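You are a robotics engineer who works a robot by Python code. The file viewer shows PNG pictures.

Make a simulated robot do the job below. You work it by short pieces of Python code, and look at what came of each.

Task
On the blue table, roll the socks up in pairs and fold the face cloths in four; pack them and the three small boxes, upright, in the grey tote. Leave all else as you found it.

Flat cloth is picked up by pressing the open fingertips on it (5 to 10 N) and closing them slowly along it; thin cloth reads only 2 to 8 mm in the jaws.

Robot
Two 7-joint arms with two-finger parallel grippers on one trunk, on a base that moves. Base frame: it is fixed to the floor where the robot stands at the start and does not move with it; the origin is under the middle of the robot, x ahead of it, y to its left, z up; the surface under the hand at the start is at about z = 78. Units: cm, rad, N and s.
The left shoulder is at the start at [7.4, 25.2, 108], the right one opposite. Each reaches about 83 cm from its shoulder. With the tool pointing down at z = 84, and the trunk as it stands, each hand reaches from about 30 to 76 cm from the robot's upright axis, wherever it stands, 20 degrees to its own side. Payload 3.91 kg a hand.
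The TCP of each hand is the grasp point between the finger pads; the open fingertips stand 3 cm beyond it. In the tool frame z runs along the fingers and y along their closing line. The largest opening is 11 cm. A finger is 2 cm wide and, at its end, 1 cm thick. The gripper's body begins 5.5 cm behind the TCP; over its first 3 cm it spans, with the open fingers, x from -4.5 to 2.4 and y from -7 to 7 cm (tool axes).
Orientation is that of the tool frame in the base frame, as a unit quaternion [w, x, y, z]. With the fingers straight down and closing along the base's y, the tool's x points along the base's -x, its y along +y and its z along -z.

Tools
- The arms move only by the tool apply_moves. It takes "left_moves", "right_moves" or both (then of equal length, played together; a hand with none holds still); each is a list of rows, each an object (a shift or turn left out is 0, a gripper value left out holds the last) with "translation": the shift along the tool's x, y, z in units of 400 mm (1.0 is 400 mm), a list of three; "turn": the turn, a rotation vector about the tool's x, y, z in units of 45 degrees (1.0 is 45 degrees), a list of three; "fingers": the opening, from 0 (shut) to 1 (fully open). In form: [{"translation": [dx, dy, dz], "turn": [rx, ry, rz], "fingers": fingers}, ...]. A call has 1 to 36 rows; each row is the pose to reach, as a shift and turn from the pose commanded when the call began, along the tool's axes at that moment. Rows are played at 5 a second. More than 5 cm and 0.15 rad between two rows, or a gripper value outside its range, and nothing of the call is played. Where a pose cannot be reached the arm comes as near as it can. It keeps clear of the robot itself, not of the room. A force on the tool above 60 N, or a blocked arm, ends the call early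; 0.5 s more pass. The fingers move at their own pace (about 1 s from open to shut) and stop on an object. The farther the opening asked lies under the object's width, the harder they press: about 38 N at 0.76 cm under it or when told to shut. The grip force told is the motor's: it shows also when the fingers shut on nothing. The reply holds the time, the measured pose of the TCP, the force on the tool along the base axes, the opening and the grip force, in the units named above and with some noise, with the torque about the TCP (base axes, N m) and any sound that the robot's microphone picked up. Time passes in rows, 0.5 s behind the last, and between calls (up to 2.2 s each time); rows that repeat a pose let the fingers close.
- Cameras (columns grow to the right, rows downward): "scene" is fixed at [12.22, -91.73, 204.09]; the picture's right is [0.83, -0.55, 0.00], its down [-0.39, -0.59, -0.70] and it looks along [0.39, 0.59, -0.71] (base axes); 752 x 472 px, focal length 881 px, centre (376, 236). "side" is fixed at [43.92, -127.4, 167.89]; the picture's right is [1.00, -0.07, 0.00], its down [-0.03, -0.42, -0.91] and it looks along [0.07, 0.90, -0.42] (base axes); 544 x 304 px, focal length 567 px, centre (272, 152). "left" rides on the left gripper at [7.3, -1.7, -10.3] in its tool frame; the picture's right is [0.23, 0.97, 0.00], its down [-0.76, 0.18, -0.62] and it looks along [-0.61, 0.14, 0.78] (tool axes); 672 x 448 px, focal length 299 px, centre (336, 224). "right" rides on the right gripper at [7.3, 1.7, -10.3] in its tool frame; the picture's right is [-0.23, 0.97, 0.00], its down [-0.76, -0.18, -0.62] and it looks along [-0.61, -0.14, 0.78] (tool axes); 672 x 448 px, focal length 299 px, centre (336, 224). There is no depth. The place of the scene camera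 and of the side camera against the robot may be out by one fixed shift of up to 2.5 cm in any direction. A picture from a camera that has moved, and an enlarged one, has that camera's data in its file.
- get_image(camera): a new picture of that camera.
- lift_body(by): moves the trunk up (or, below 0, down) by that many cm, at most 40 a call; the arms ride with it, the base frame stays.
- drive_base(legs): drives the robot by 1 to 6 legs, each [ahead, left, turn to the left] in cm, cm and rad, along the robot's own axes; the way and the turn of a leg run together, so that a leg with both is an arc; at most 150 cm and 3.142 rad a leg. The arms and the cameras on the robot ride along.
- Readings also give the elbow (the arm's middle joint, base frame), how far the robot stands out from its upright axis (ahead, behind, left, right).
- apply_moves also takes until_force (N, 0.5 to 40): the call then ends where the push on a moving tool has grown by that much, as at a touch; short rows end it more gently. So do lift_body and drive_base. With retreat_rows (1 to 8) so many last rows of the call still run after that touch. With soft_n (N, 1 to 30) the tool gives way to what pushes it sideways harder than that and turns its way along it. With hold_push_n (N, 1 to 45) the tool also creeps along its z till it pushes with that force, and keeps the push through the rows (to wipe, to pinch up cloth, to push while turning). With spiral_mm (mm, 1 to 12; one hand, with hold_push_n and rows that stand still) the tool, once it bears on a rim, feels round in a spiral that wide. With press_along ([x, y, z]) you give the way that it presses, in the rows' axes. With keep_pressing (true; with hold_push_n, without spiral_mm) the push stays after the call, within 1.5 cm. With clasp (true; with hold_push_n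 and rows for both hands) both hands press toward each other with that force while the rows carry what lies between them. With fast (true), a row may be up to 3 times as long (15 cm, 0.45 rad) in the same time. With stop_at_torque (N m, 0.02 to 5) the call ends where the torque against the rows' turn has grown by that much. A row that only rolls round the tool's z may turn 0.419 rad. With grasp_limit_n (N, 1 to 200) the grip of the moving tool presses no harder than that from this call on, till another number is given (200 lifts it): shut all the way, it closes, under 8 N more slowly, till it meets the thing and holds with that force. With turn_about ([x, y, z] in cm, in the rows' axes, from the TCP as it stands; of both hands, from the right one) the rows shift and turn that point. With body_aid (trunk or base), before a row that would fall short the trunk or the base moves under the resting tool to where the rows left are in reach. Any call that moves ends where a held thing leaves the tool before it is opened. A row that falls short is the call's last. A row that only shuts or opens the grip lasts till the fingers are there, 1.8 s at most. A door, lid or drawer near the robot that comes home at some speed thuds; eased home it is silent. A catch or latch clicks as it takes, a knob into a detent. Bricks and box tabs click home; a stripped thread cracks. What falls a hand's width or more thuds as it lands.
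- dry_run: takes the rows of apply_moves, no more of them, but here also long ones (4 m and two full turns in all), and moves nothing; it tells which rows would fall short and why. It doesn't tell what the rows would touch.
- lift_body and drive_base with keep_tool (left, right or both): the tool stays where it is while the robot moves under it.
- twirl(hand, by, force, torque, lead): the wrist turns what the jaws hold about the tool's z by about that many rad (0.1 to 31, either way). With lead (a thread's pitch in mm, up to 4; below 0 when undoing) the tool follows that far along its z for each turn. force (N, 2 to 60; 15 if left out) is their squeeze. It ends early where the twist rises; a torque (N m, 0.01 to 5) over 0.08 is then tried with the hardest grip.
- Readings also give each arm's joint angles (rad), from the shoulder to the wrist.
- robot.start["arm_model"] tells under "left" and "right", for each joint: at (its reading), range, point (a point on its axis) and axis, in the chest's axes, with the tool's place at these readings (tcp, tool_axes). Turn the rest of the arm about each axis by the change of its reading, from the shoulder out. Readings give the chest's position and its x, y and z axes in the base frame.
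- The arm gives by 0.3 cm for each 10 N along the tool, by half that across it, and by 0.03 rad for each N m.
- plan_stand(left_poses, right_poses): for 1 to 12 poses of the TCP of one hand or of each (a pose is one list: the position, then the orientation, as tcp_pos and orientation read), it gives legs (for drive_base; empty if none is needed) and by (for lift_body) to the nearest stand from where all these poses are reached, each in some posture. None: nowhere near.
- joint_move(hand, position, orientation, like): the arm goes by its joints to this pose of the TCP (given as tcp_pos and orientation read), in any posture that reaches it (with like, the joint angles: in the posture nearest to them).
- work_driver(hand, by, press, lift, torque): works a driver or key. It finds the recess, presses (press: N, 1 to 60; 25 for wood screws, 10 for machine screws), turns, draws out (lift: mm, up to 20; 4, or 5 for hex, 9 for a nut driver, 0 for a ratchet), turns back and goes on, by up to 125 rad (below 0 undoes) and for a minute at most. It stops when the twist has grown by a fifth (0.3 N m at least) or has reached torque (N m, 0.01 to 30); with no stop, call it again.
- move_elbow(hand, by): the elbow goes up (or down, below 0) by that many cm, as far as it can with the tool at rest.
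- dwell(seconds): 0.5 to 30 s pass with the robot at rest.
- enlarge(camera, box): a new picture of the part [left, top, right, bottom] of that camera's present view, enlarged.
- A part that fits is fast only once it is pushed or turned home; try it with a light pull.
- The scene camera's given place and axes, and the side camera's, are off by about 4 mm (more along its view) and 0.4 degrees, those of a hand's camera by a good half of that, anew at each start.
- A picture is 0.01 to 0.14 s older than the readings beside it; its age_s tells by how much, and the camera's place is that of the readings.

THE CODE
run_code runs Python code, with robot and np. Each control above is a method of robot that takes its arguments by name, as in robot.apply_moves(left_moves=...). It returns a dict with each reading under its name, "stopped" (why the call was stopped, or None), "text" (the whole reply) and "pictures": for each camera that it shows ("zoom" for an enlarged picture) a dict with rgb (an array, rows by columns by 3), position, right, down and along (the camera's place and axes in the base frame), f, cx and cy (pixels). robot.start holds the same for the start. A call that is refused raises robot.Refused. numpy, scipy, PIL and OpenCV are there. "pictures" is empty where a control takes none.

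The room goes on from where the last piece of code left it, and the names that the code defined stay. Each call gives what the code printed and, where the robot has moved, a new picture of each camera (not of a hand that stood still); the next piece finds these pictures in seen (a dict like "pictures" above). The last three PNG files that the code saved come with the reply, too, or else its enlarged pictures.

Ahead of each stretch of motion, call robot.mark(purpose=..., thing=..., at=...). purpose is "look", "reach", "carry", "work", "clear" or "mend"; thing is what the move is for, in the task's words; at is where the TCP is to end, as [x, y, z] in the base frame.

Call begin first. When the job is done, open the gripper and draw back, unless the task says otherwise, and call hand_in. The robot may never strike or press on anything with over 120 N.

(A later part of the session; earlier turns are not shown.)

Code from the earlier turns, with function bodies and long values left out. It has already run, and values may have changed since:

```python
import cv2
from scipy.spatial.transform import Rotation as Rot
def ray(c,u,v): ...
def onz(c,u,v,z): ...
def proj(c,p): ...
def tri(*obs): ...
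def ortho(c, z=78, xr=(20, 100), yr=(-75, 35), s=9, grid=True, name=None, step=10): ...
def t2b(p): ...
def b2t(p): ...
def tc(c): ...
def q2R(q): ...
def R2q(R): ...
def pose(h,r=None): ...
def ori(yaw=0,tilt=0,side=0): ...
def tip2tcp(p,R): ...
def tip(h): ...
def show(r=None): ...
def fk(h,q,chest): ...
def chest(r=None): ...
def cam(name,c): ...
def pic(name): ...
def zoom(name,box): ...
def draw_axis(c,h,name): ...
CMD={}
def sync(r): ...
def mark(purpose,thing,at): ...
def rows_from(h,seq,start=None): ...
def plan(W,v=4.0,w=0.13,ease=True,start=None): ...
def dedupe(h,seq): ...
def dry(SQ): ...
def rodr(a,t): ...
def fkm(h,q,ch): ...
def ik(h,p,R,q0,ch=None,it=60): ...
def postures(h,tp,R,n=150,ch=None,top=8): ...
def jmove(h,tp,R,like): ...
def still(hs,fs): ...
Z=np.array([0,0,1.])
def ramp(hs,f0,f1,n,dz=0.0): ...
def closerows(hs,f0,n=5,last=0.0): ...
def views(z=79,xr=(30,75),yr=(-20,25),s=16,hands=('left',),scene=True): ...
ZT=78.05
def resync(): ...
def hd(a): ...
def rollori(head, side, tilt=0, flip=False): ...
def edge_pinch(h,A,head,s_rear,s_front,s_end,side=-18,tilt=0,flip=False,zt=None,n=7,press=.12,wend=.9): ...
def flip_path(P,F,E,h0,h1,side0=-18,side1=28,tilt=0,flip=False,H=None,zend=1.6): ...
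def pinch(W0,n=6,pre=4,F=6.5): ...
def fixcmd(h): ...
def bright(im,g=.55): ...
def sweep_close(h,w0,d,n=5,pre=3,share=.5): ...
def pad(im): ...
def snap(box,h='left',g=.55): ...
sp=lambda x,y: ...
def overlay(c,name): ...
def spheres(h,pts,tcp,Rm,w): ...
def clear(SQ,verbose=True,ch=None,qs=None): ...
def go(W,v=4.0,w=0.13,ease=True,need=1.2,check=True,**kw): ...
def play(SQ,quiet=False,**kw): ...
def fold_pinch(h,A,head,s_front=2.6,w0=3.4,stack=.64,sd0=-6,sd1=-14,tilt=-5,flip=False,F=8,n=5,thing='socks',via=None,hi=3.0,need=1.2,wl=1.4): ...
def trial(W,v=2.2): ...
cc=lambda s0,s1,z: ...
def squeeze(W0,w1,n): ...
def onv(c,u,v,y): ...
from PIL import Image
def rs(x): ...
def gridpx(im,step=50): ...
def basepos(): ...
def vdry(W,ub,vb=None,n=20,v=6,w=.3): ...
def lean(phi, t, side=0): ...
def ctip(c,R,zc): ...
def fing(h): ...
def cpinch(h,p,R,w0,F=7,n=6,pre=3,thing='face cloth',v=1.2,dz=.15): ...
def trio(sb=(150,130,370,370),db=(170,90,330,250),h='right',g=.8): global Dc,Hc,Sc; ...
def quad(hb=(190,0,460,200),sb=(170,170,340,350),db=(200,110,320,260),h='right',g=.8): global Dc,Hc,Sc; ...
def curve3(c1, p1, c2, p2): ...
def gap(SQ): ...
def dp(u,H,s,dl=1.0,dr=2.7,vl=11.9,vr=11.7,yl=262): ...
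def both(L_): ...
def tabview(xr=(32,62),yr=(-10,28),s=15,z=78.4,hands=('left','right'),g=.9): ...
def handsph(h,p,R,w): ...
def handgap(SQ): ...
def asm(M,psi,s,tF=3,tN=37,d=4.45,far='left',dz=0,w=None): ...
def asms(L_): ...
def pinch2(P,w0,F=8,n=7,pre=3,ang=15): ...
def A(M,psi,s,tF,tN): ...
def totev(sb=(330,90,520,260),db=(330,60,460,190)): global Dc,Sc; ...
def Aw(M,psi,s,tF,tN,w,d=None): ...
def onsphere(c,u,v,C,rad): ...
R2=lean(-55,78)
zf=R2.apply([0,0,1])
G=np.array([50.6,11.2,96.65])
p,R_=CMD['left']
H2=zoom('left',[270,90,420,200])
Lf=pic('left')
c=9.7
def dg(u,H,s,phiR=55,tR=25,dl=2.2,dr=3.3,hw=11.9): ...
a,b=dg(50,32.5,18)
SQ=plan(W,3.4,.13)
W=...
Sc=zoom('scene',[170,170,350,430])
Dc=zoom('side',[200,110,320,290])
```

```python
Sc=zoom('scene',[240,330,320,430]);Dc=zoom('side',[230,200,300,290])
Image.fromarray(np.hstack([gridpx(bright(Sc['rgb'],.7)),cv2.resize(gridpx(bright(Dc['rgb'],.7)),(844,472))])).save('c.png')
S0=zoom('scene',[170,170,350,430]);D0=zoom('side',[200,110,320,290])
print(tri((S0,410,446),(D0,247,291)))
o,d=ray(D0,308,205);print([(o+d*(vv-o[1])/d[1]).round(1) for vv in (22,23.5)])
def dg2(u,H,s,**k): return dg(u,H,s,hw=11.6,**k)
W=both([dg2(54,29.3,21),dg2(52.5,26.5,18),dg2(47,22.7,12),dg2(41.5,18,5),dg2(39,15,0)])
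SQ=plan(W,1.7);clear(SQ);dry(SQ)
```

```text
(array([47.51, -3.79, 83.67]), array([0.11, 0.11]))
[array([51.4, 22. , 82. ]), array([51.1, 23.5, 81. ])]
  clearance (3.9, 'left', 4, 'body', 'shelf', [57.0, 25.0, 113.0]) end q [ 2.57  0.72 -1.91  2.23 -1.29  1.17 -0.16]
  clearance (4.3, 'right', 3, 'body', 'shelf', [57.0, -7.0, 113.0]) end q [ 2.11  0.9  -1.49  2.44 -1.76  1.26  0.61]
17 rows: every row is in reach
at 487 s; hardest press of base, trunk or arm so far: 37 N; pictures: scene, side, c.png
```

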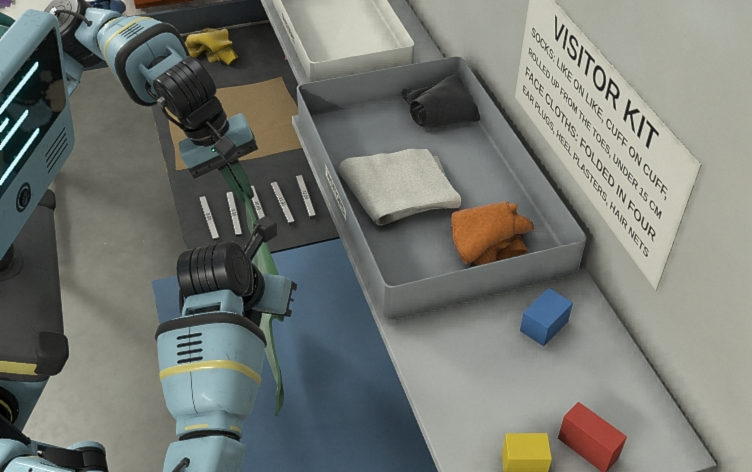

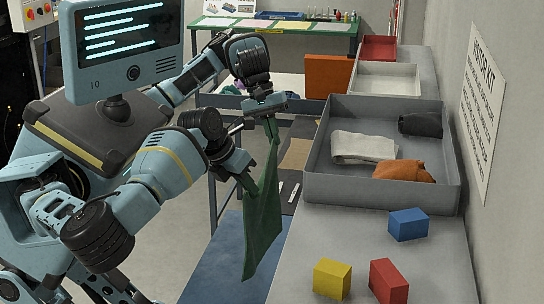

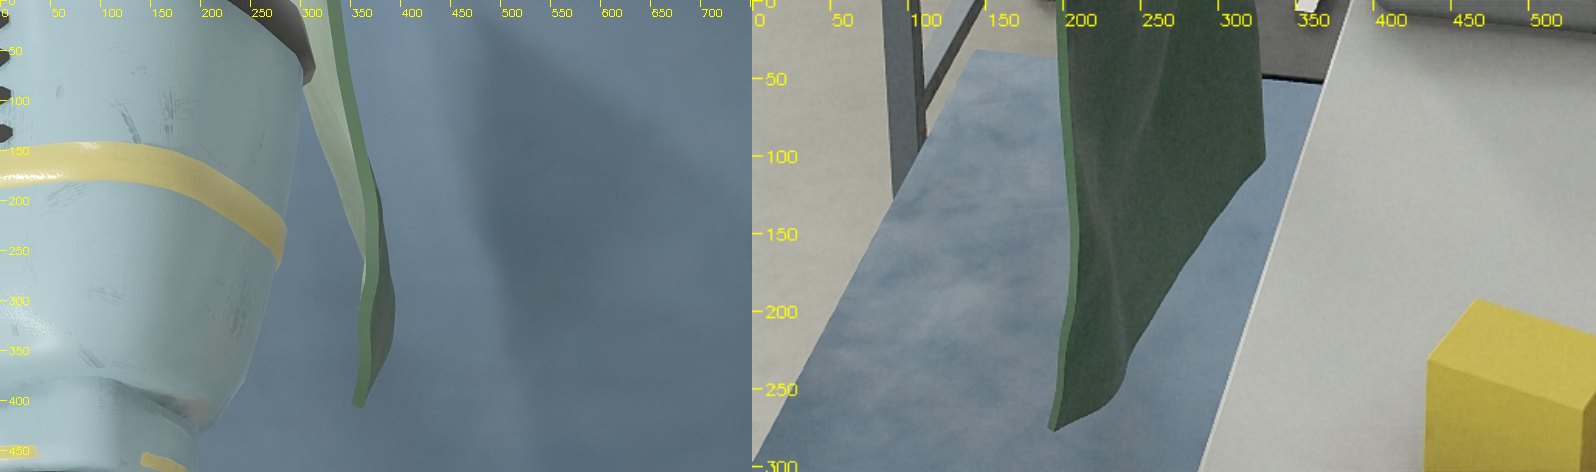

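```python
def dg2(u,H,s,**k):
    a,b=dg(u,H,s,hw=11.55,dr=4.1,**k);return a,((b[0][0]+1.5,b[0][1],b[0][2]),b[1],None)
W=both([dg2(53.7,29.3,21),dg2(52.3,26.5,18),dg2(47,22.7,12),dg2(41.5,18,5),dg2(39,15,0)])
SQ=plan(W,1.7);print(gap(SQ))
mark('work','face cloth',tip2tcp(np.array(W['left'][-1][0]),W['left'][-1][1]))
go(W,v=1.7)
tabview(g=.7)
```

```text
[23.7 23.6 23.4 23.3 23.2 23.2 23.2 23.2 23.2 23.2 23.2 23.2 23.2 23.2
 23.2 23.2 23.2 23.2]
t 491.3 stopped None
left tip [38.93 21.31 90.82] w 0.28 gf 38.3 F [-0.2 -0.5  0.4] elb [ 32.  55. 116.] q [ 2.42  0.75 -1.77  2.23 -1.36  1.27 -0.13]
right tip [40.47 -1.87 88.97] w 0.38 gf 25.0 F [ 0.2  0.6 -0.3] elb [ 30. -40. 108.] q [ 2.09  0.89 -1.51  2.39 -1.78  1.24  0.57]
at 492 s; hardest press of base, trunk or arm so far: 37 N; pictures: scene, right, left, side, v.png
```

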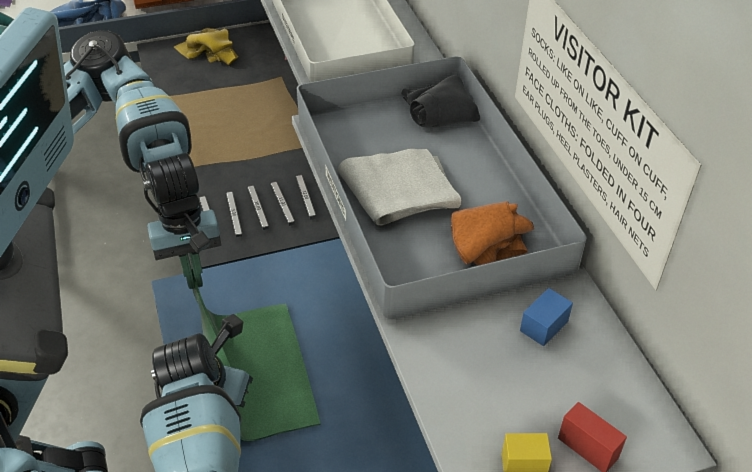

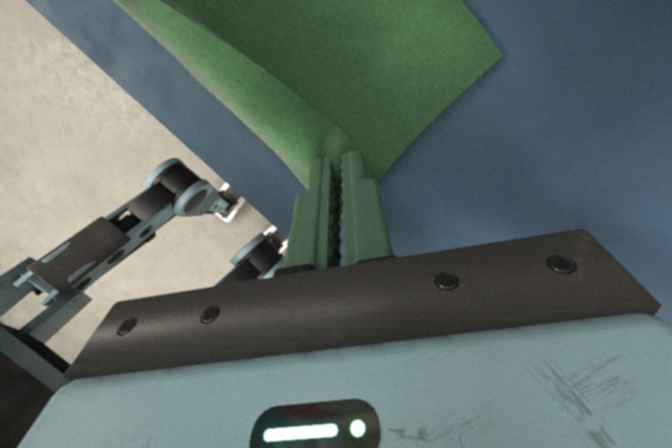

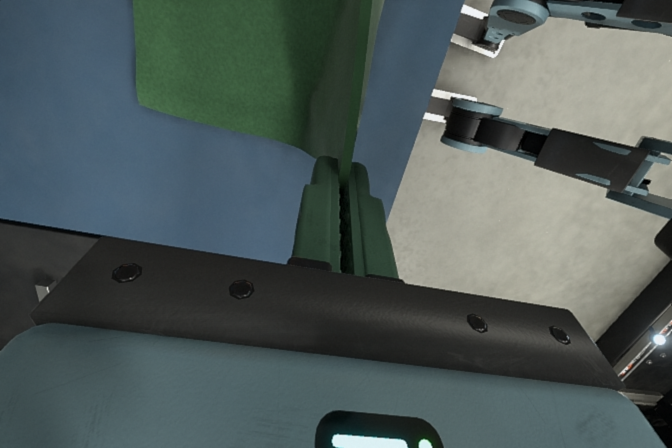

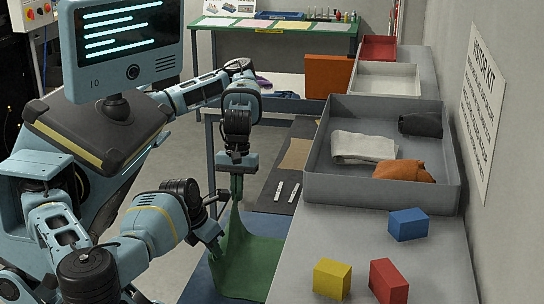

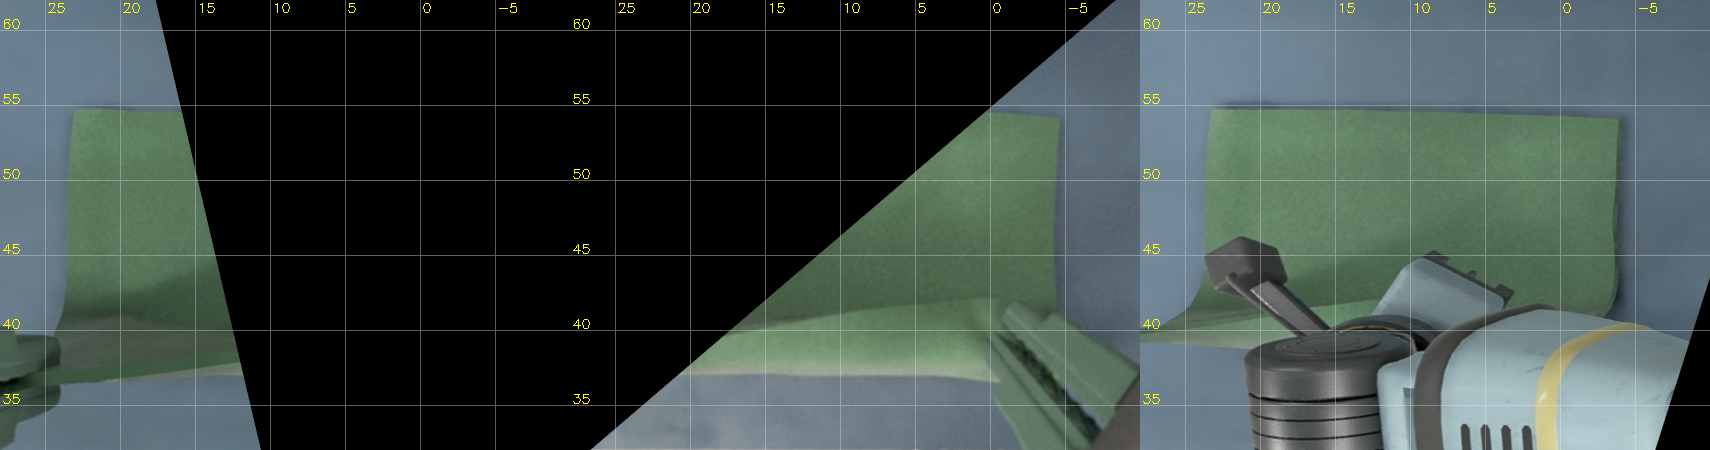

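```python
def RLs(s,t=10): return Rot.from_euler('y',-s,degrees=True)*lean(-90,t)
W={'left':[((40.6,21.35,ZT+10.4),RLs(-3),None),((45,21.4,ZT+8.6),RLs(-12),None),((49.2,21.45,ZT+5.3),RLs(-22),None),((51.7,21.5,ZT+2.3),RLs(-30,8),None)],
   'right':[((41.4,-1.85,ZT+9.0),lean(52,26),None),((45,-1.8,ZT+7.6),lean(49,28),None),((48.5,-1.8,ZT+4.8),lean(46,30),None),((50.6,-1.75,ZT+2.3),lean(45,32),None)]}
SQ=plan(W,1.6);clear(SQ);print(gap(SQ))
mark('work','face cloth',tip2tcp(np.array(W['left'][-1][0]),W['left'][-1][1]))
go(W,v=1.6)
tabview(g=.7)
Rz=zoom('right',[220,20,480,200]);Image.fromarray(bright(Rz['rgb'],.6)).save('a.png')
```

```text
clearance (2.8, 'left', 10, 'fore', 'shelf', [55.0, 31.0, 103.0]) end q [ 2.08  0.35 -1.82  1.13 -1.02  1.61 -0.81]
  clearance (7.1, 'right', 12, 'body', 'table', [43.0, -6.0, 85.0]) end q [ 1.88  0.83 -1.6   2.1  -2.1   1.    0.59]
[23.2 23.3 23.3 23.2 23.2 23.2 23.2 23.2 23.3 23.3 23.3 23.3 23.3]
t 495.2 stopped None
left tip [51.65 21.41 80.26] w 0.28 gf 37.6 F [ 0.9 -0.6  0. ] elb [ 39.  44. 106.] q [ 2.09  0.36 -1.81  1.15 -1.03  1.61 -0.8 ]
right tip [50.53 -1.78 80.42] w 0.38 gf 24.9 F [-0.   0.1 -0.2] elb [ 31. -38. 102.] q [ 1.9   0.83 -1.59  2.1  -2.09  1.01  0.59]
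at 495 s; hardest press of base, trunk or arm so far: 37 N; pictures: scene, right, left, side, v.png, a.png
```

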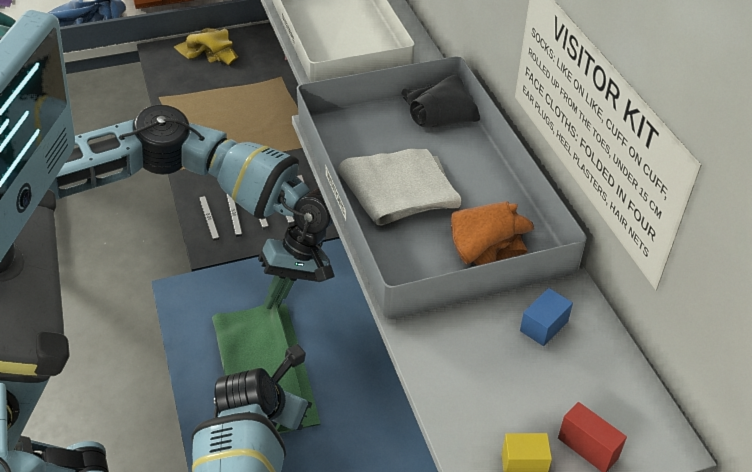

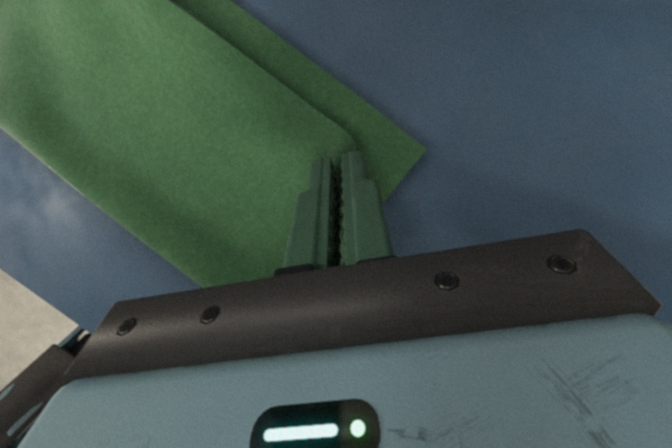

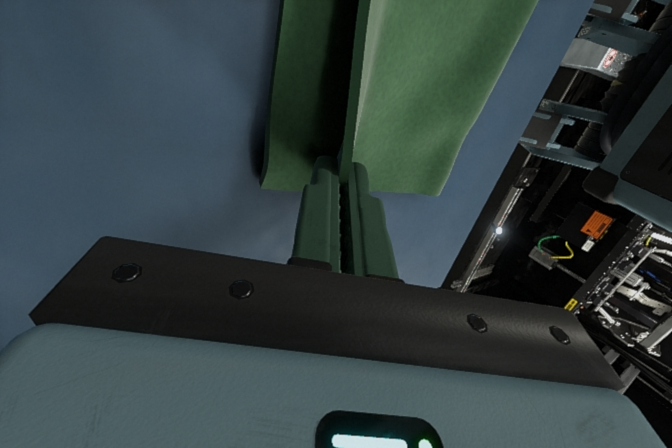

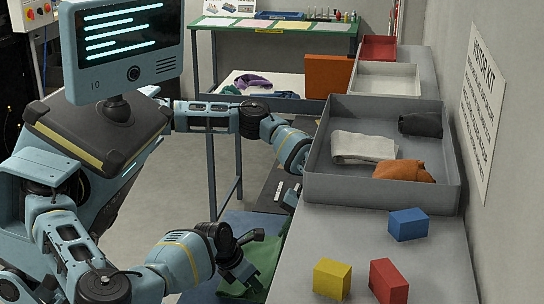

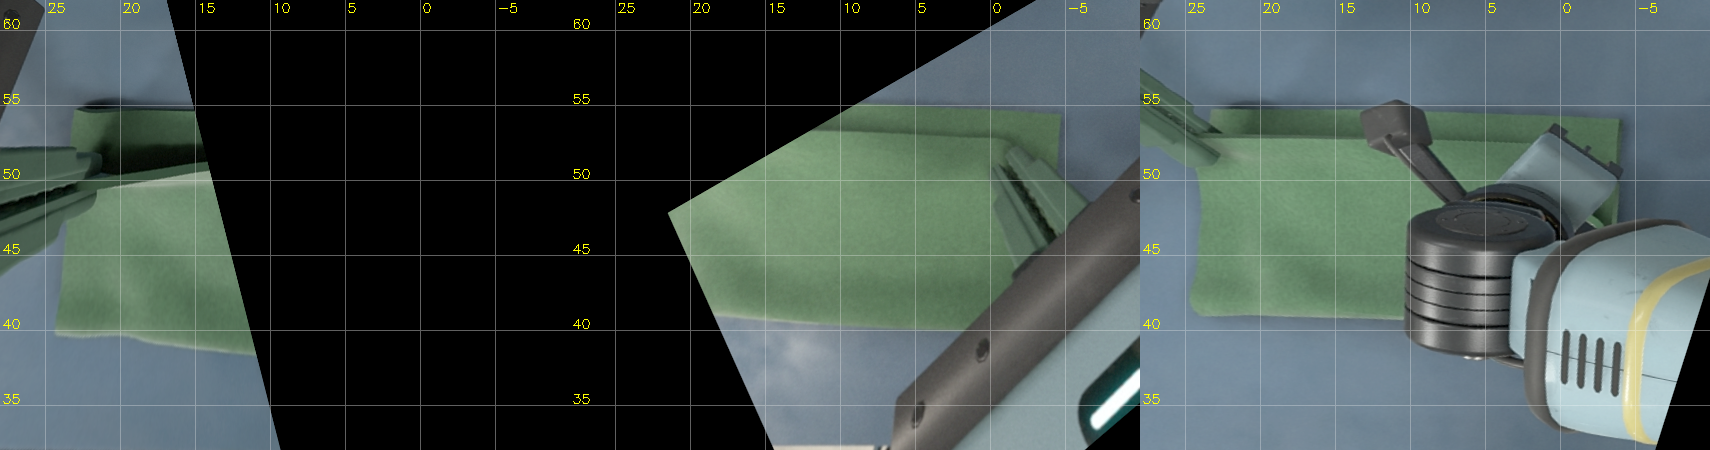

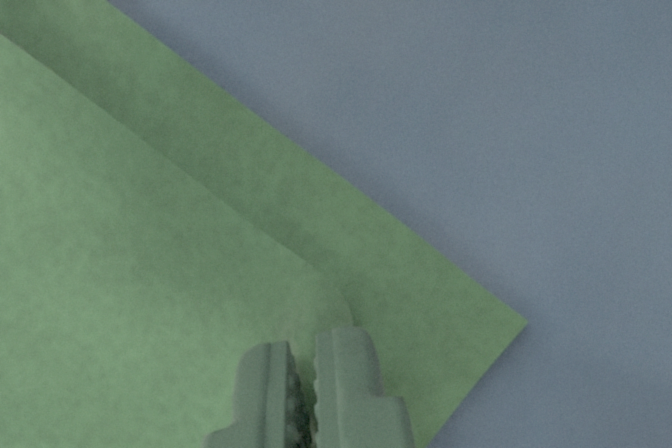

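```python
W={'left':[((52.6,21.45,ZT+1.4),RLs(-32,8),None)],'right':[((51.8,-1.75,ZT+2.0),lean(45,32),None)]}
go(W,v=1.0,quiet=True)
mark('clear','face cloth',tip2tcp(np.array((50,26,ZT+7)),RLs(0,12)))
W={'left':[((52.8,21.45,ZT+1.7),RLs(-32,8),1.3),((53.3,22.0,ZT+2.0),RLs(-32,8),2.2),((53.9,25.8,ZT+2.6),RLs(-26,10),2.8),((51,25.5,ZT+6.8),lean(-75,10),4.4)],
   'right':[((51.8,-1.75,ZT+2.3),lean(45,32),1.6),((51.8,-1.8,ZT+3.0),lean(45,32),3.0),((50.5,-2,ZT+5),lean(42,33),4.2),((47,-2,ZT+7),lean(34,35),4.8)]}
SQ=plan(W,1.6);clear(SQ)
go(W,v=1.6)
tabview(g=.7)
```

```text
clearance (2.4, 'left', 4, 'fore', 'shelf', [56.0, 35.0, 103.0]) end q [ 2.32  0.73 -1.87  1.85 -1.43  1.2  -0.23]
  clearance (7.0, 'right', 0, 'body', 'table', [44.0, -6.0, 85.0]) end q [ 1.93  0.87 -1.53  2.33 -2.22  1.19  0.95]
t 498.6 stopped None
left tip [50.99 25.41 84.83] w 4.27 gf 0.0 F [-0.5 -0.1  0.2] elb [ 34.  55. 112.] q [ 2.33  0.73 -1.88  1.85 -1.42  1.19 -0.23]
right tip [46.9  -2.06 85.1 ] w 4.65 gf 0.0 F [ 0.4  0.  -0.3] elb [ 30. -39. 104.] q [ 1.93  0.87 -1.54  2.34 -2.22  1.19  0.96]
at 499 s; hardest press of base, trunk or arm so far: 37 N; pictures: scene, right, left, side, v.png
```

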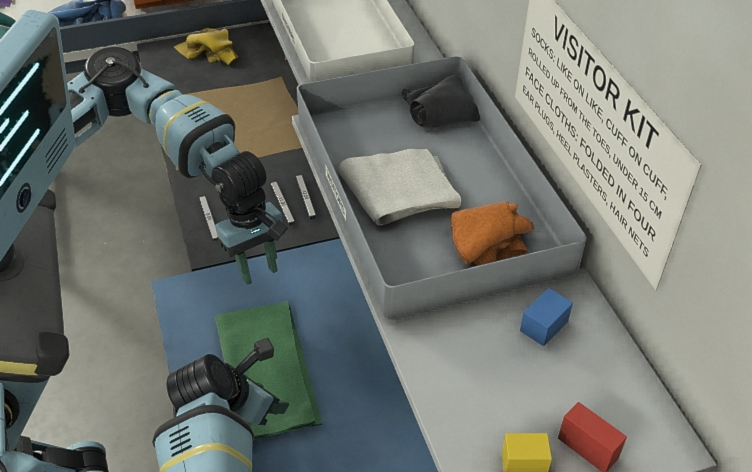

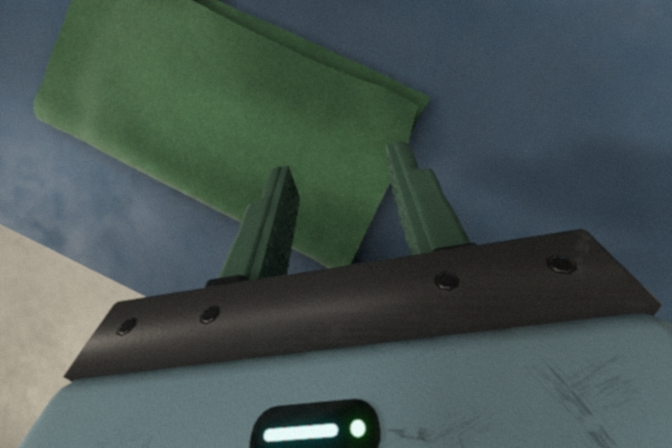

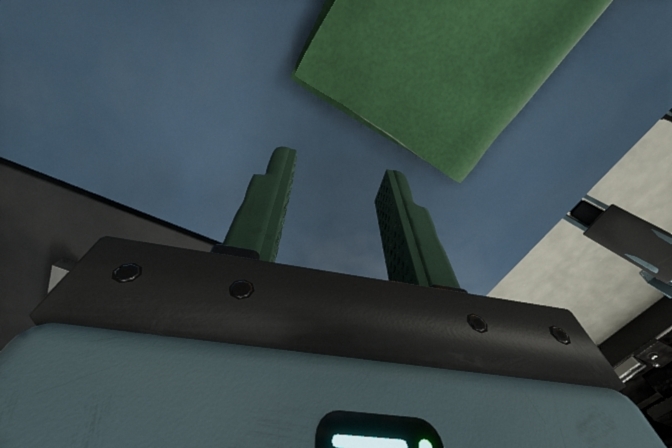

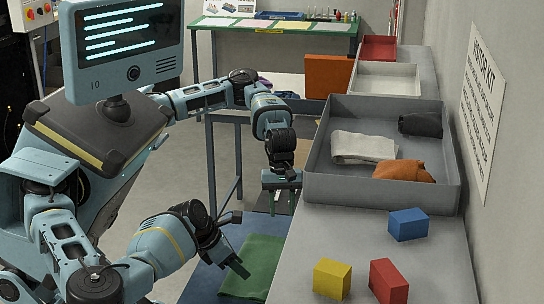

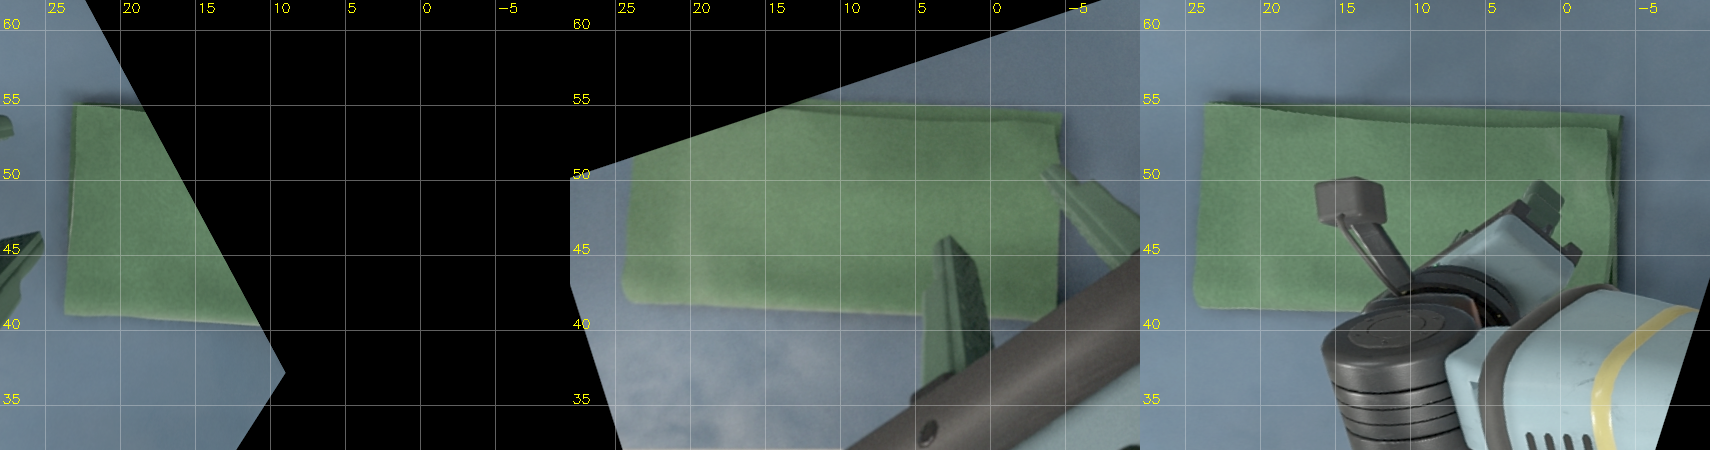

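```python
w0=4.8;RF=lean(-4,3);RN=lean(-4,37)
pF=np.array([51.9,7.85,ZT+.72]);pN=np.array([43.6,8.3,ZT+1.28])
W={'left':[((52,15,ZT+6.2),lean(-38,6),w0),(pF+Z*2.5,RF,w0)],
   'right':[((44.5,4,ZT+6),lean(14,36),w0),(pN+Z*2.5,RN,w0)]}
SQ=plan(W,3,.145);clear(SQ);print(handgap(SQ))
resync();mark('reach','face cloth',tip2tcp(pF,RF))
go(W,v=3,w=.145)
tabview(g=.7,z=78.7)
```

```text
clearance (6.6, 'left', 6, 'fore', 'shelf', [48.0, 20.0, 108.0]) end q [ 2.29  0.11 -1.94  1.47 -1.41  1.23  1.25]
  clearance (7.9, 'right', 9, 'body', 'table', [35.0, 6.0, 86.0]) end q [ 1.8   0.23 -1.59  2.17 -2.5   1.89  1.85]
[19.8 15.3 11.4  8.3  6.3  3.9  2.8  3.3  3.2  3.1]
t 501.0 stopped None
left tip [51.76  7.83 81.11] w 4.76 gf 0.1 F [-0.3 -0.2  0.3] elb [ 40.  35. 112.] q [ 2.28  0.11 -1.93  1.48 -1.42  1.23  1.25]
right tip [43.62  8.31 81.85] w 4.65 gf 0.0 F [ 0.3  0.1 -0.1] elb [ 39. -20. 102.] q [ 1.97  0.22 -1.73  2.16 -2.37  1.78  2.  ]
at 501 s; hardest press of base, trunk or arm so far: 37 N; pictures: scene, right, left, side, v.png
```

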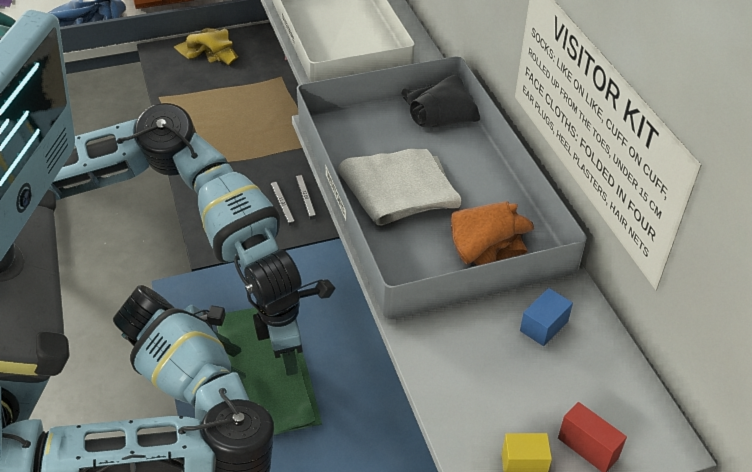

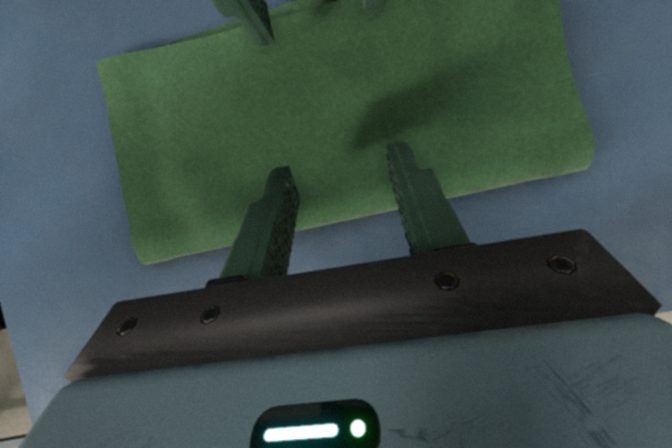

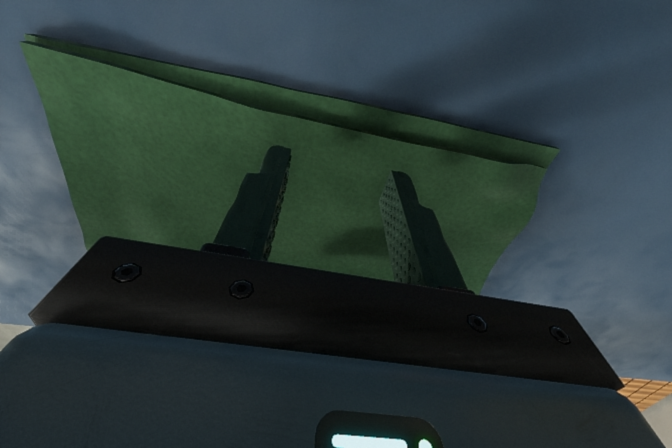

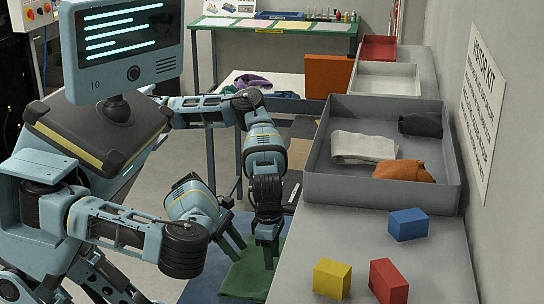

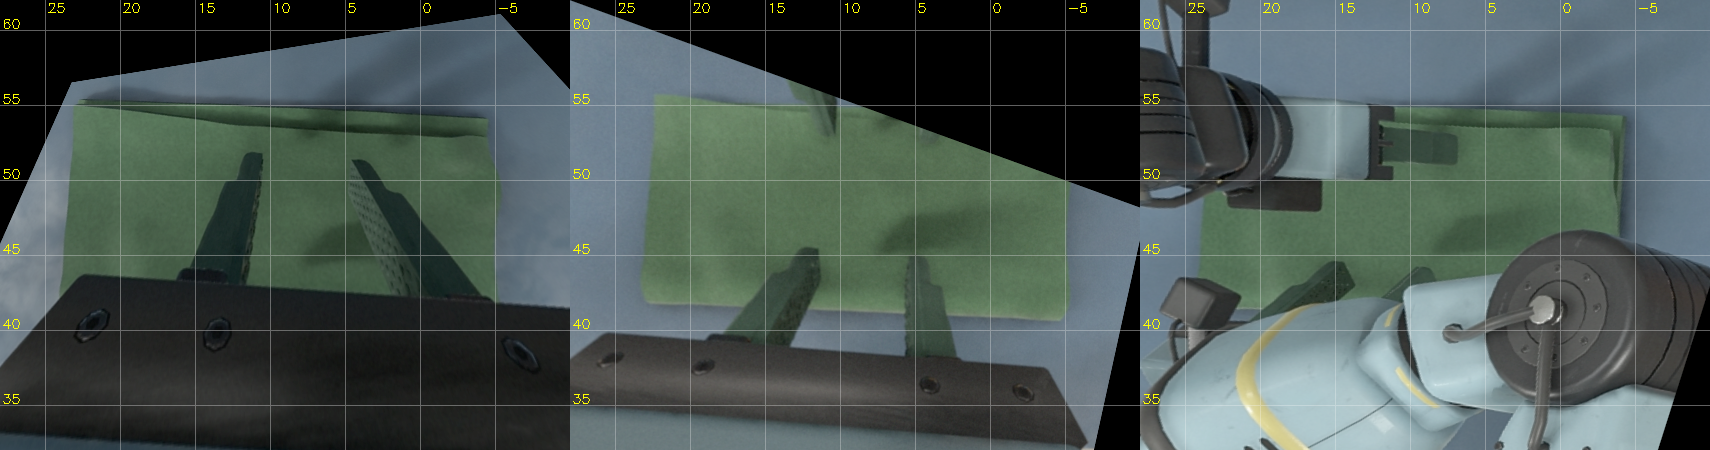

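```python
pF=np.array([51.7,7.7,ZT+.72]);pN=np.array([43.6,7.8,ZT+1.28])
r=pinch2({'left':pF,'right':pN},4.8)
```

```text
t 505.4 stopped None
left tip [51.43  7.71 78.6 ] w 0.8 gf 30.2 F [-0.9 -0.7  8.3] elb [ 40.  35. 111.] q [ 2.24  0.1  -1.96  1.47 -1.45  1.2   1.27]
right tip [43.92  7.87 78.96] w 0.8 gf 25.0 F [0.7 0.9 8.9] elb [ 39. -20. 102.] q [ 1.98  0.22 -1.84  2.14 -2.43  1.7   2.05]
at 505 s; hardest press of base, trunk or arm so far: 37 N; pictures: scene, right, left, side
```

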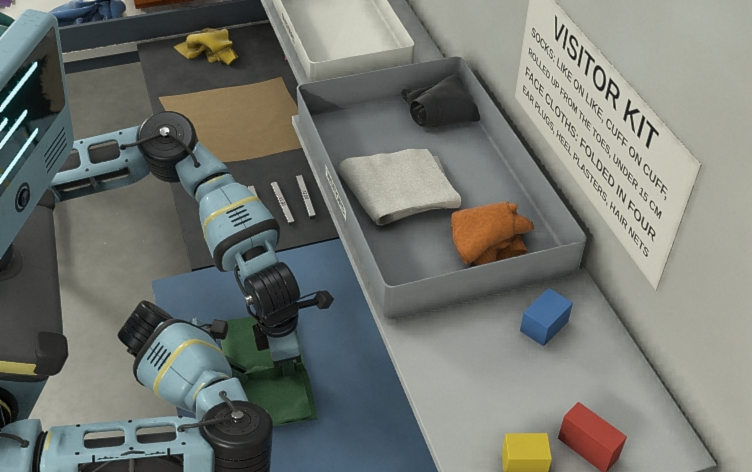

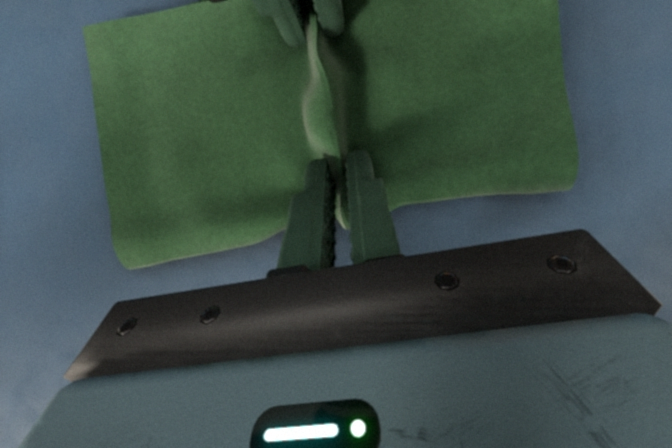

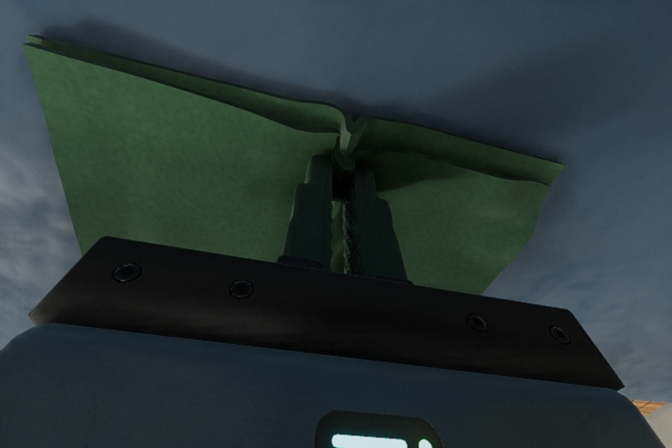

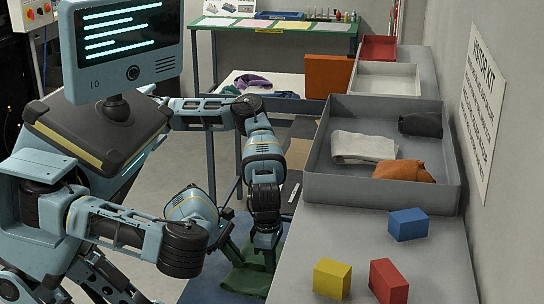

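```python
d_=3.85
W=asms([A((47.3,7.8,83.5),-2,0,3,37),A((45,9,93),8,0,2,36),A((44.7,11.5,105),42,3,-2,32),A((46.5,15,118),75,12,-5,30),A((48,18,127),86,23,-6,29),A((49.5,20,134.3),90,33,-7,28)])
SQ=plan(W,3,.13);clear(SQ);print(handgap(SQ).min(),gap(SQ));dry(SQ)
B_=[A((61.8,24,134.3),90,33,-7,28),A((71,26.5,132.5),90,42,-7,28),A((77.5,27.3,127.5),90,47,-7,28),A((73,27.3,123),90,42,-7,28),A((68.2,27.3,118),90,34,-7,28)]
print(vdry(asms(B_),12,14))
```

```text
clearance (3.8, 'left', 5, 'cam', 'shelf', [55.0, 13.0, 107.0]) end q [ 2.97  0.46 -1.37  1.29 -1.33  1.85  2.49]
  clearance (6.3, 'right', 0, 'body', 'table', [35.0, 11.0, 84.0]) end q [ 2.77  0.07 -1.04  1.1  -1.5   1.65 -0.5 ]
1.8 [7.6 7.7 7.8 7.9 7.8 7.6 7.4 7.2 7.3 7.5 7.8 7.9 7.8 7.7 7.7 7.8 7.8 7.7
 7.7 7.7 7.7 7.7]
22 rows: every row is in reach
(17, 'every row is in reach')
at 505 s; hardest press of base, trunk or arm so far: 37 N; pictures: scene, side
```

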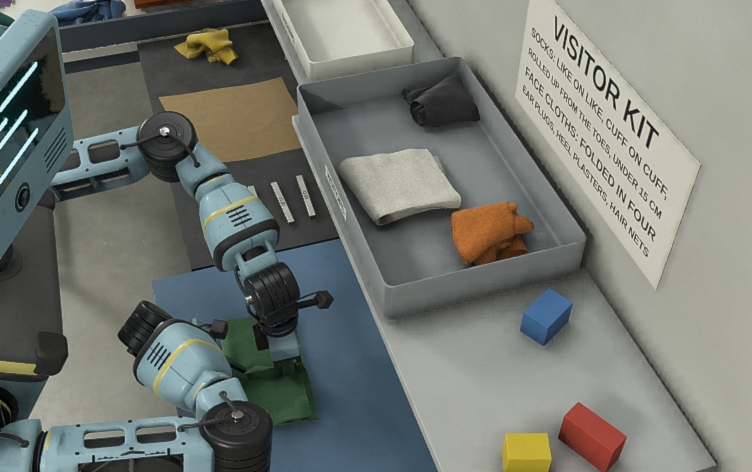

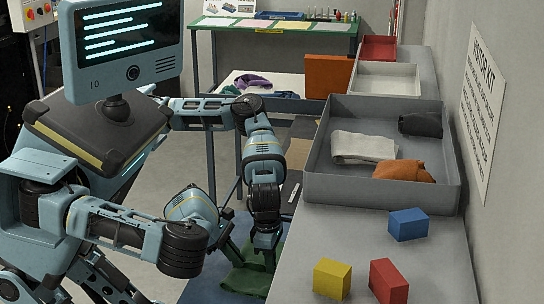

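```python
W=asms([A((47.3,7.8,83.5),-2,0,3,37),A((45,9,93),8,0,1,37),A((44.7,11.5,105),42,3,-3,34),A((46.5,15,118),75,12,-6,31),A((48,18,127),86,23,-7,30),A((49.5,20,134.3),90,33,-8,29)])
mark('carry','face cloth',tip2tcp(*A((68.2,27,118),90,34,-8,29)['left'][:2]))
go(W,v=3.2,need=2)
r=robot.drive_base(legs=[[12.2,4,0]]);sync(r);print(basepos(),r['stopped'],tip('left'),tip('right'))
W=asms([A((71,26.3,133),90,42,-8,29),A((77.3,27,128.3),90,47,-8,29)])
SQ=plan(W,2.2,.13);clear(SQ);print(handgap(SQ).min(),gap(SQ))
go(W,v=2.2)
totev(sb=(330,40,500,200),db=(330,60,460,170))
```

```text
t 510.1 stopped None
left tip [ 49.64  23.87 134.03] w 0.73 gf 26.5 F [-1.  -0.3 -0.2] elb [ 27.  47. 131.] q [ 2.97  0.46 -1.38  1.28 -1.31  1.83  2.48]
right tip [ 49.66  16.26 134.23] w 0.63 gf 17.5 F [-0.   0.1 -0.3] elb [ 32. -16. 129.] q [ 2.77  0.07 -1.06  1.09 -1.48  1.64 -0.5 ]
(array([11.83806966, 13.10853945]), np.float64(-0.12822670463688723)) None [ 62.1245989   27.86489514 133.94038306] [ 62.14393791  20.24555443 134.16468766]
  clearance (9.8, 'left', 8, 'body', 'toteL', [67.0, 34.0, 129.0]) end q [ 2.77  0.52 -1.48  1.28 -1.61  1.44  2.31]
  clearance (8.7, 'right', 8, 'fore', 'toteF', [54.0, -4.0, 129.0]) end q [ 2.61 -0.03 -1.19  0.87 -1.71  1.27 -0.8 ]
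2.5 [7.6 7.7 7.7 7.7 7.7 7.7 7.7 7.7 7.7]
t 515.2 stopped None
left tip [ 77.24  30.81 128.23] w 0.7 gf 25.7 F [-1.   0.  -0.3] elb [ 45.  52. 125.] q [ 2.68  0.51 -1.33  1.27 -1.72  1.52  2.31]
right tip [ 77.22  23.07 128.48] w 0.59 gf 17.2 F [ 0.1 -0.1 -0.3] elb [ 48.  -8. 124.] q [ 2.61 -0.03 -1.19  0.87 -1.71  1.27 -0.79]
at 516 s; hardest press of base, trunk or arm so far: 37 N; pictures: scene, right, left, side, b.png, c.png
```

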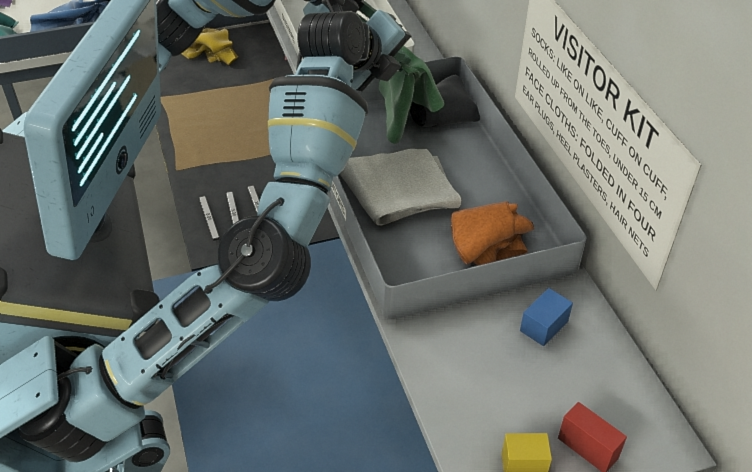

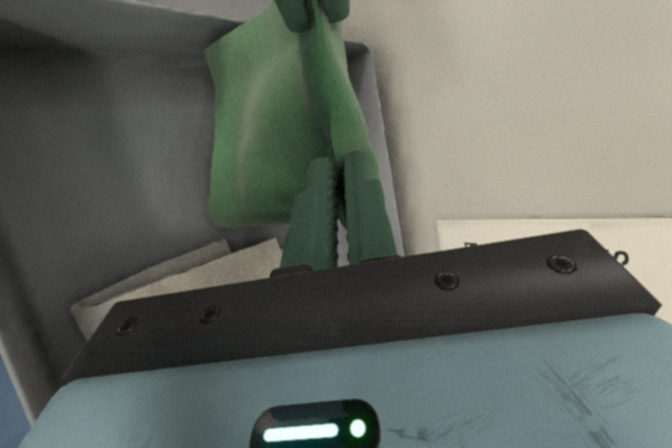

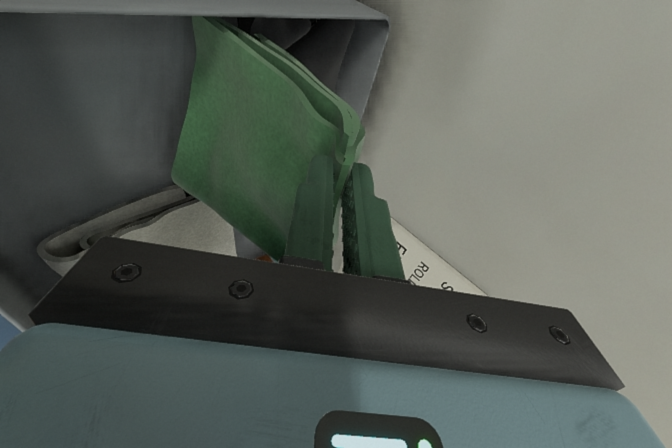

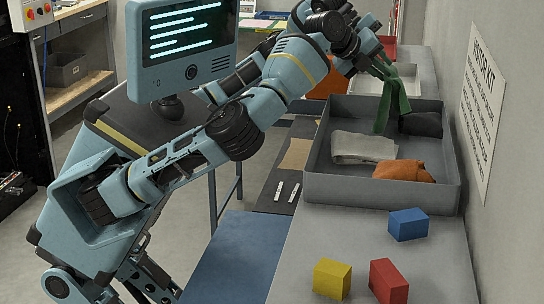

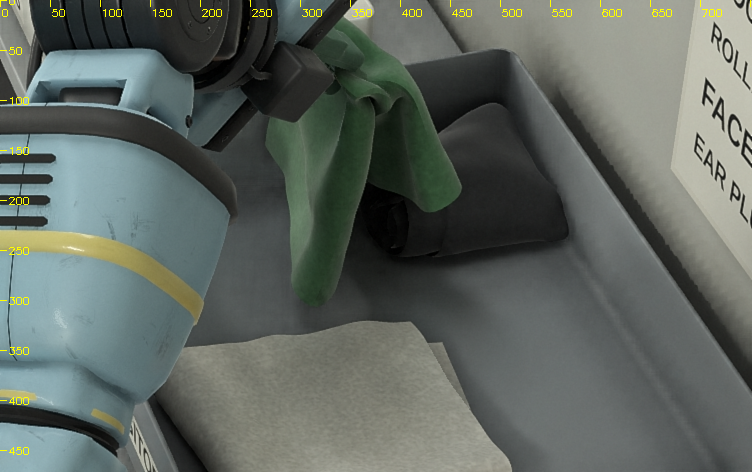

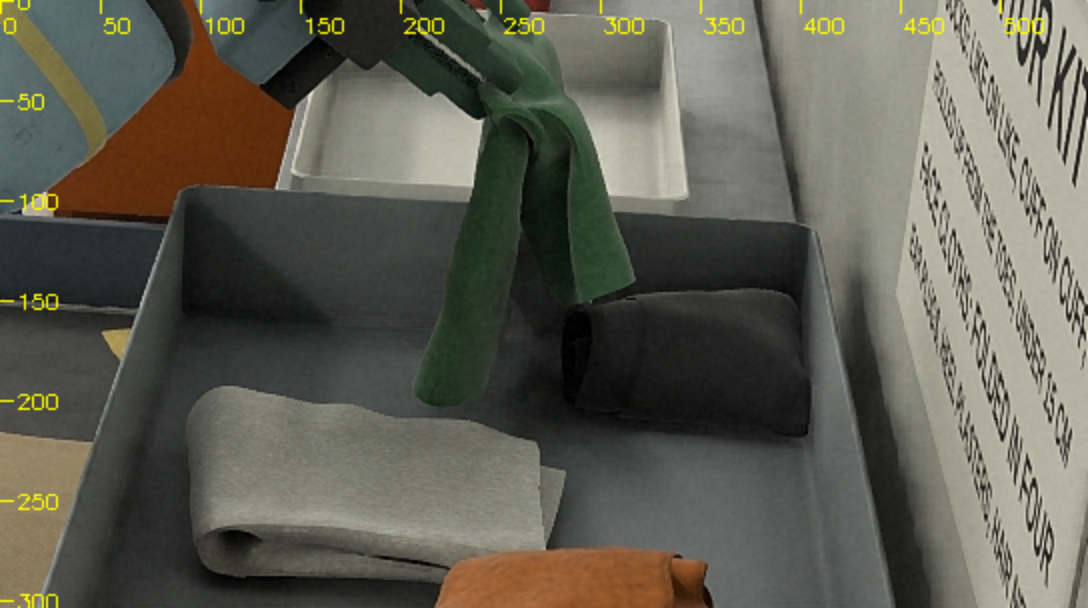

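```python
print(tri((Sc,312,305),(Dc,222,202)),tri((Sc,455,198),(Dc,316,141)))
Lz=pic('left');Rz=pic('right');print('free corner',tri((Lz,193,17),(Rz,204,49)))
W=asms([A((80.9,26.9,127.6),90,56,-8,29)])
W2=asms([A((80.6,26.9,126.2),90,56,-8,29),A((77.3,26.9,124.8),90,52,-8,29),A((73.8,26.9,122.6),90,44,-8,29),A((70.5,26.9,120.3),90,37,-8,28),A((68.4,26.9,118.0),90,33,-8,28)])
SQ=plan({h:W[h]+W2[h] for h in W},1.5,.13);clear(SQ);dry(SQ)
```

```text
(array([ 74.8 ,  21.14, 113.67]), array([0.22, 0.22])) (array([ 82.11,  19.3 , 120.61]), array([0.26, 0.26]))
free corner (array([ 76.6 ,  34.19, 116.77]), array([0.34, 0.34]))
  clearance (4.2, 'left', 10, 'body', 'toteL', [60.0, 34.0, 123.0]) end q [ 2.6   0.69 -1.33  1.69 -1.55  1.64  2.57]
  clearance (2.5, 'right', 13, 'body', 'toteF', [63.0, 15.0, 121.0]) end q [ 2.49  0.14 -1.23  1.39 -1.65  1.38 -0.39]
14 rows: every row is in reach
at 516 s; hardest press of base, trunk or arm so far: 37 N; pictures: scene, side
```

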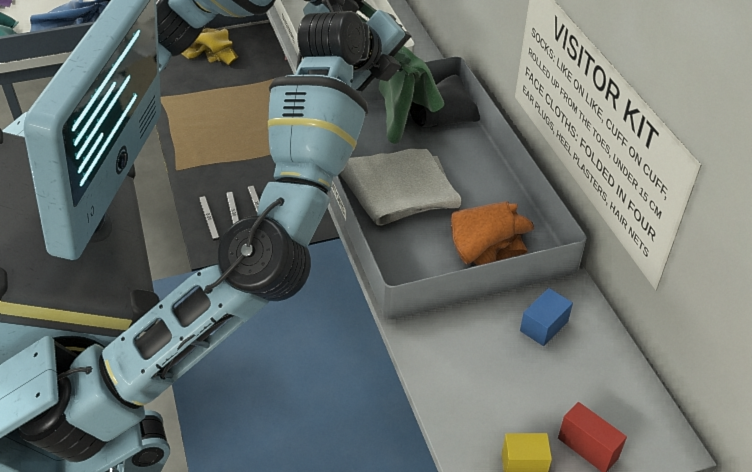

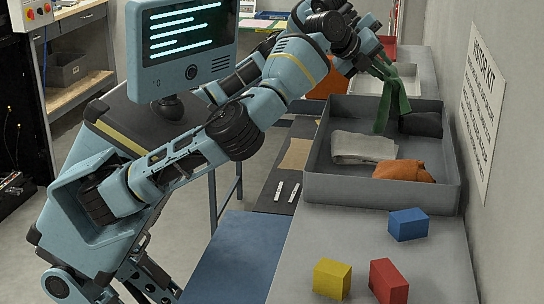

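```python
print([onz(Rz,204,49,z).round(1) for z in (116,115,114)], [onsphere(Rz,204,49,tip('left'),r_) for r_ in (14,14.6)])
Z1=zoom('right',[170,0,380,140]);Z2=zoom('left',[160,0,390,150])
Image.fromarray(np.hstack([gridpx(bright(Z1['rgb'],.6)),gridpx(bright(Z2['rgb'],.6))])).save('a.png')
```

```text
[array([ 77.3,  34.6, 116. ]), array([ 77.7,  35.1, 115. ]), array([ 78.1,  35.6, 114. ])] [(array([ 68.5,  24.6, 137.2]), array([ 77.7,  35.2, 114.9]), 4.8), (array([ 68.2,  24.3, 137.7]), array([ 77.9,  35.4, 114.4]), 4.8)]
at 516 s; hardest press of base, trunk or arm so far: 37 N; pictures: a.png
```

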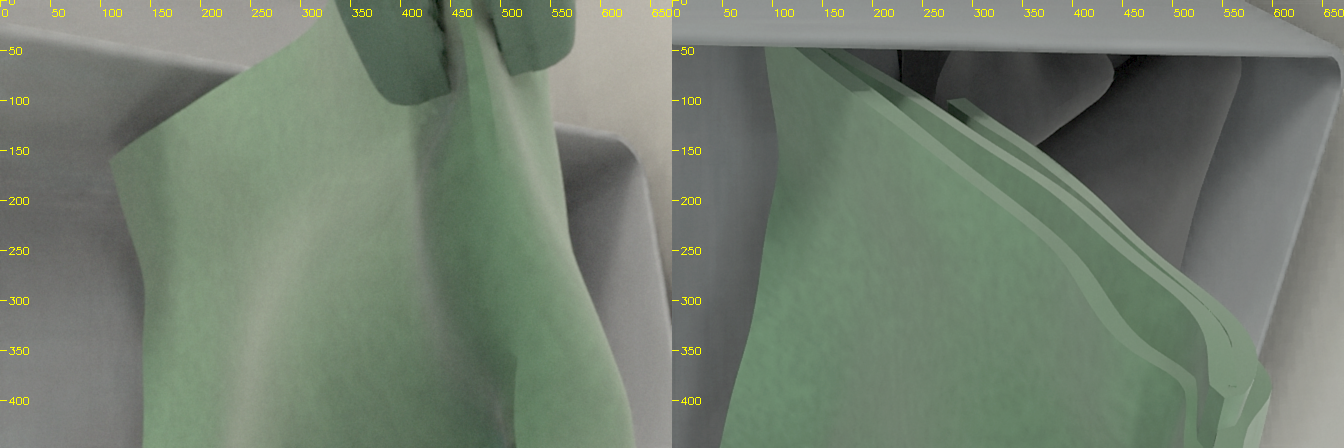

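```python
vv=26.1
W=asms([A((80.7,vv,127.7),90,56,-8,29)])
W2=asms([A((80.4,vv,126.3),90,56,-8,29),A((77.3,vv,124.9),90,52,-8,29),A((73.8,vv+.2,122.6),90,44,-8,29)])
mark('carry','face cloth',tip2tcp(*A((68.4,26.5,118),90,33,-8,28)['left'][:2]))
go({h:W[h]+W2[h] for h in W},v=1.3)
totev(sb=(340,50,490,180),db=(330,70,450,165))
```

```text
t 518.7 stopped None
left tip [ 73.75  30.14 122.53] w 0.66 gf 24.6 F [-1.3  0.1 -0.4] elb [ 45.  55. 122.] q [ 2.61  0.62 -1.32  1.55 -1.71  1.55  2.48]
right tip [ 73.69  22.45 122.82] w 0.49 gf 38.3 F [ 0.2 -0.1 -0.4] elb [ 50. -13. 122.] q [ 2.52  0.12 -1.23  1.25 -1.74  1.28 -0.56]
at 519 s; hardest press of base, trunk or arm so far: 37 N; pictures: scene, right, left, side, b.png, c.png
```

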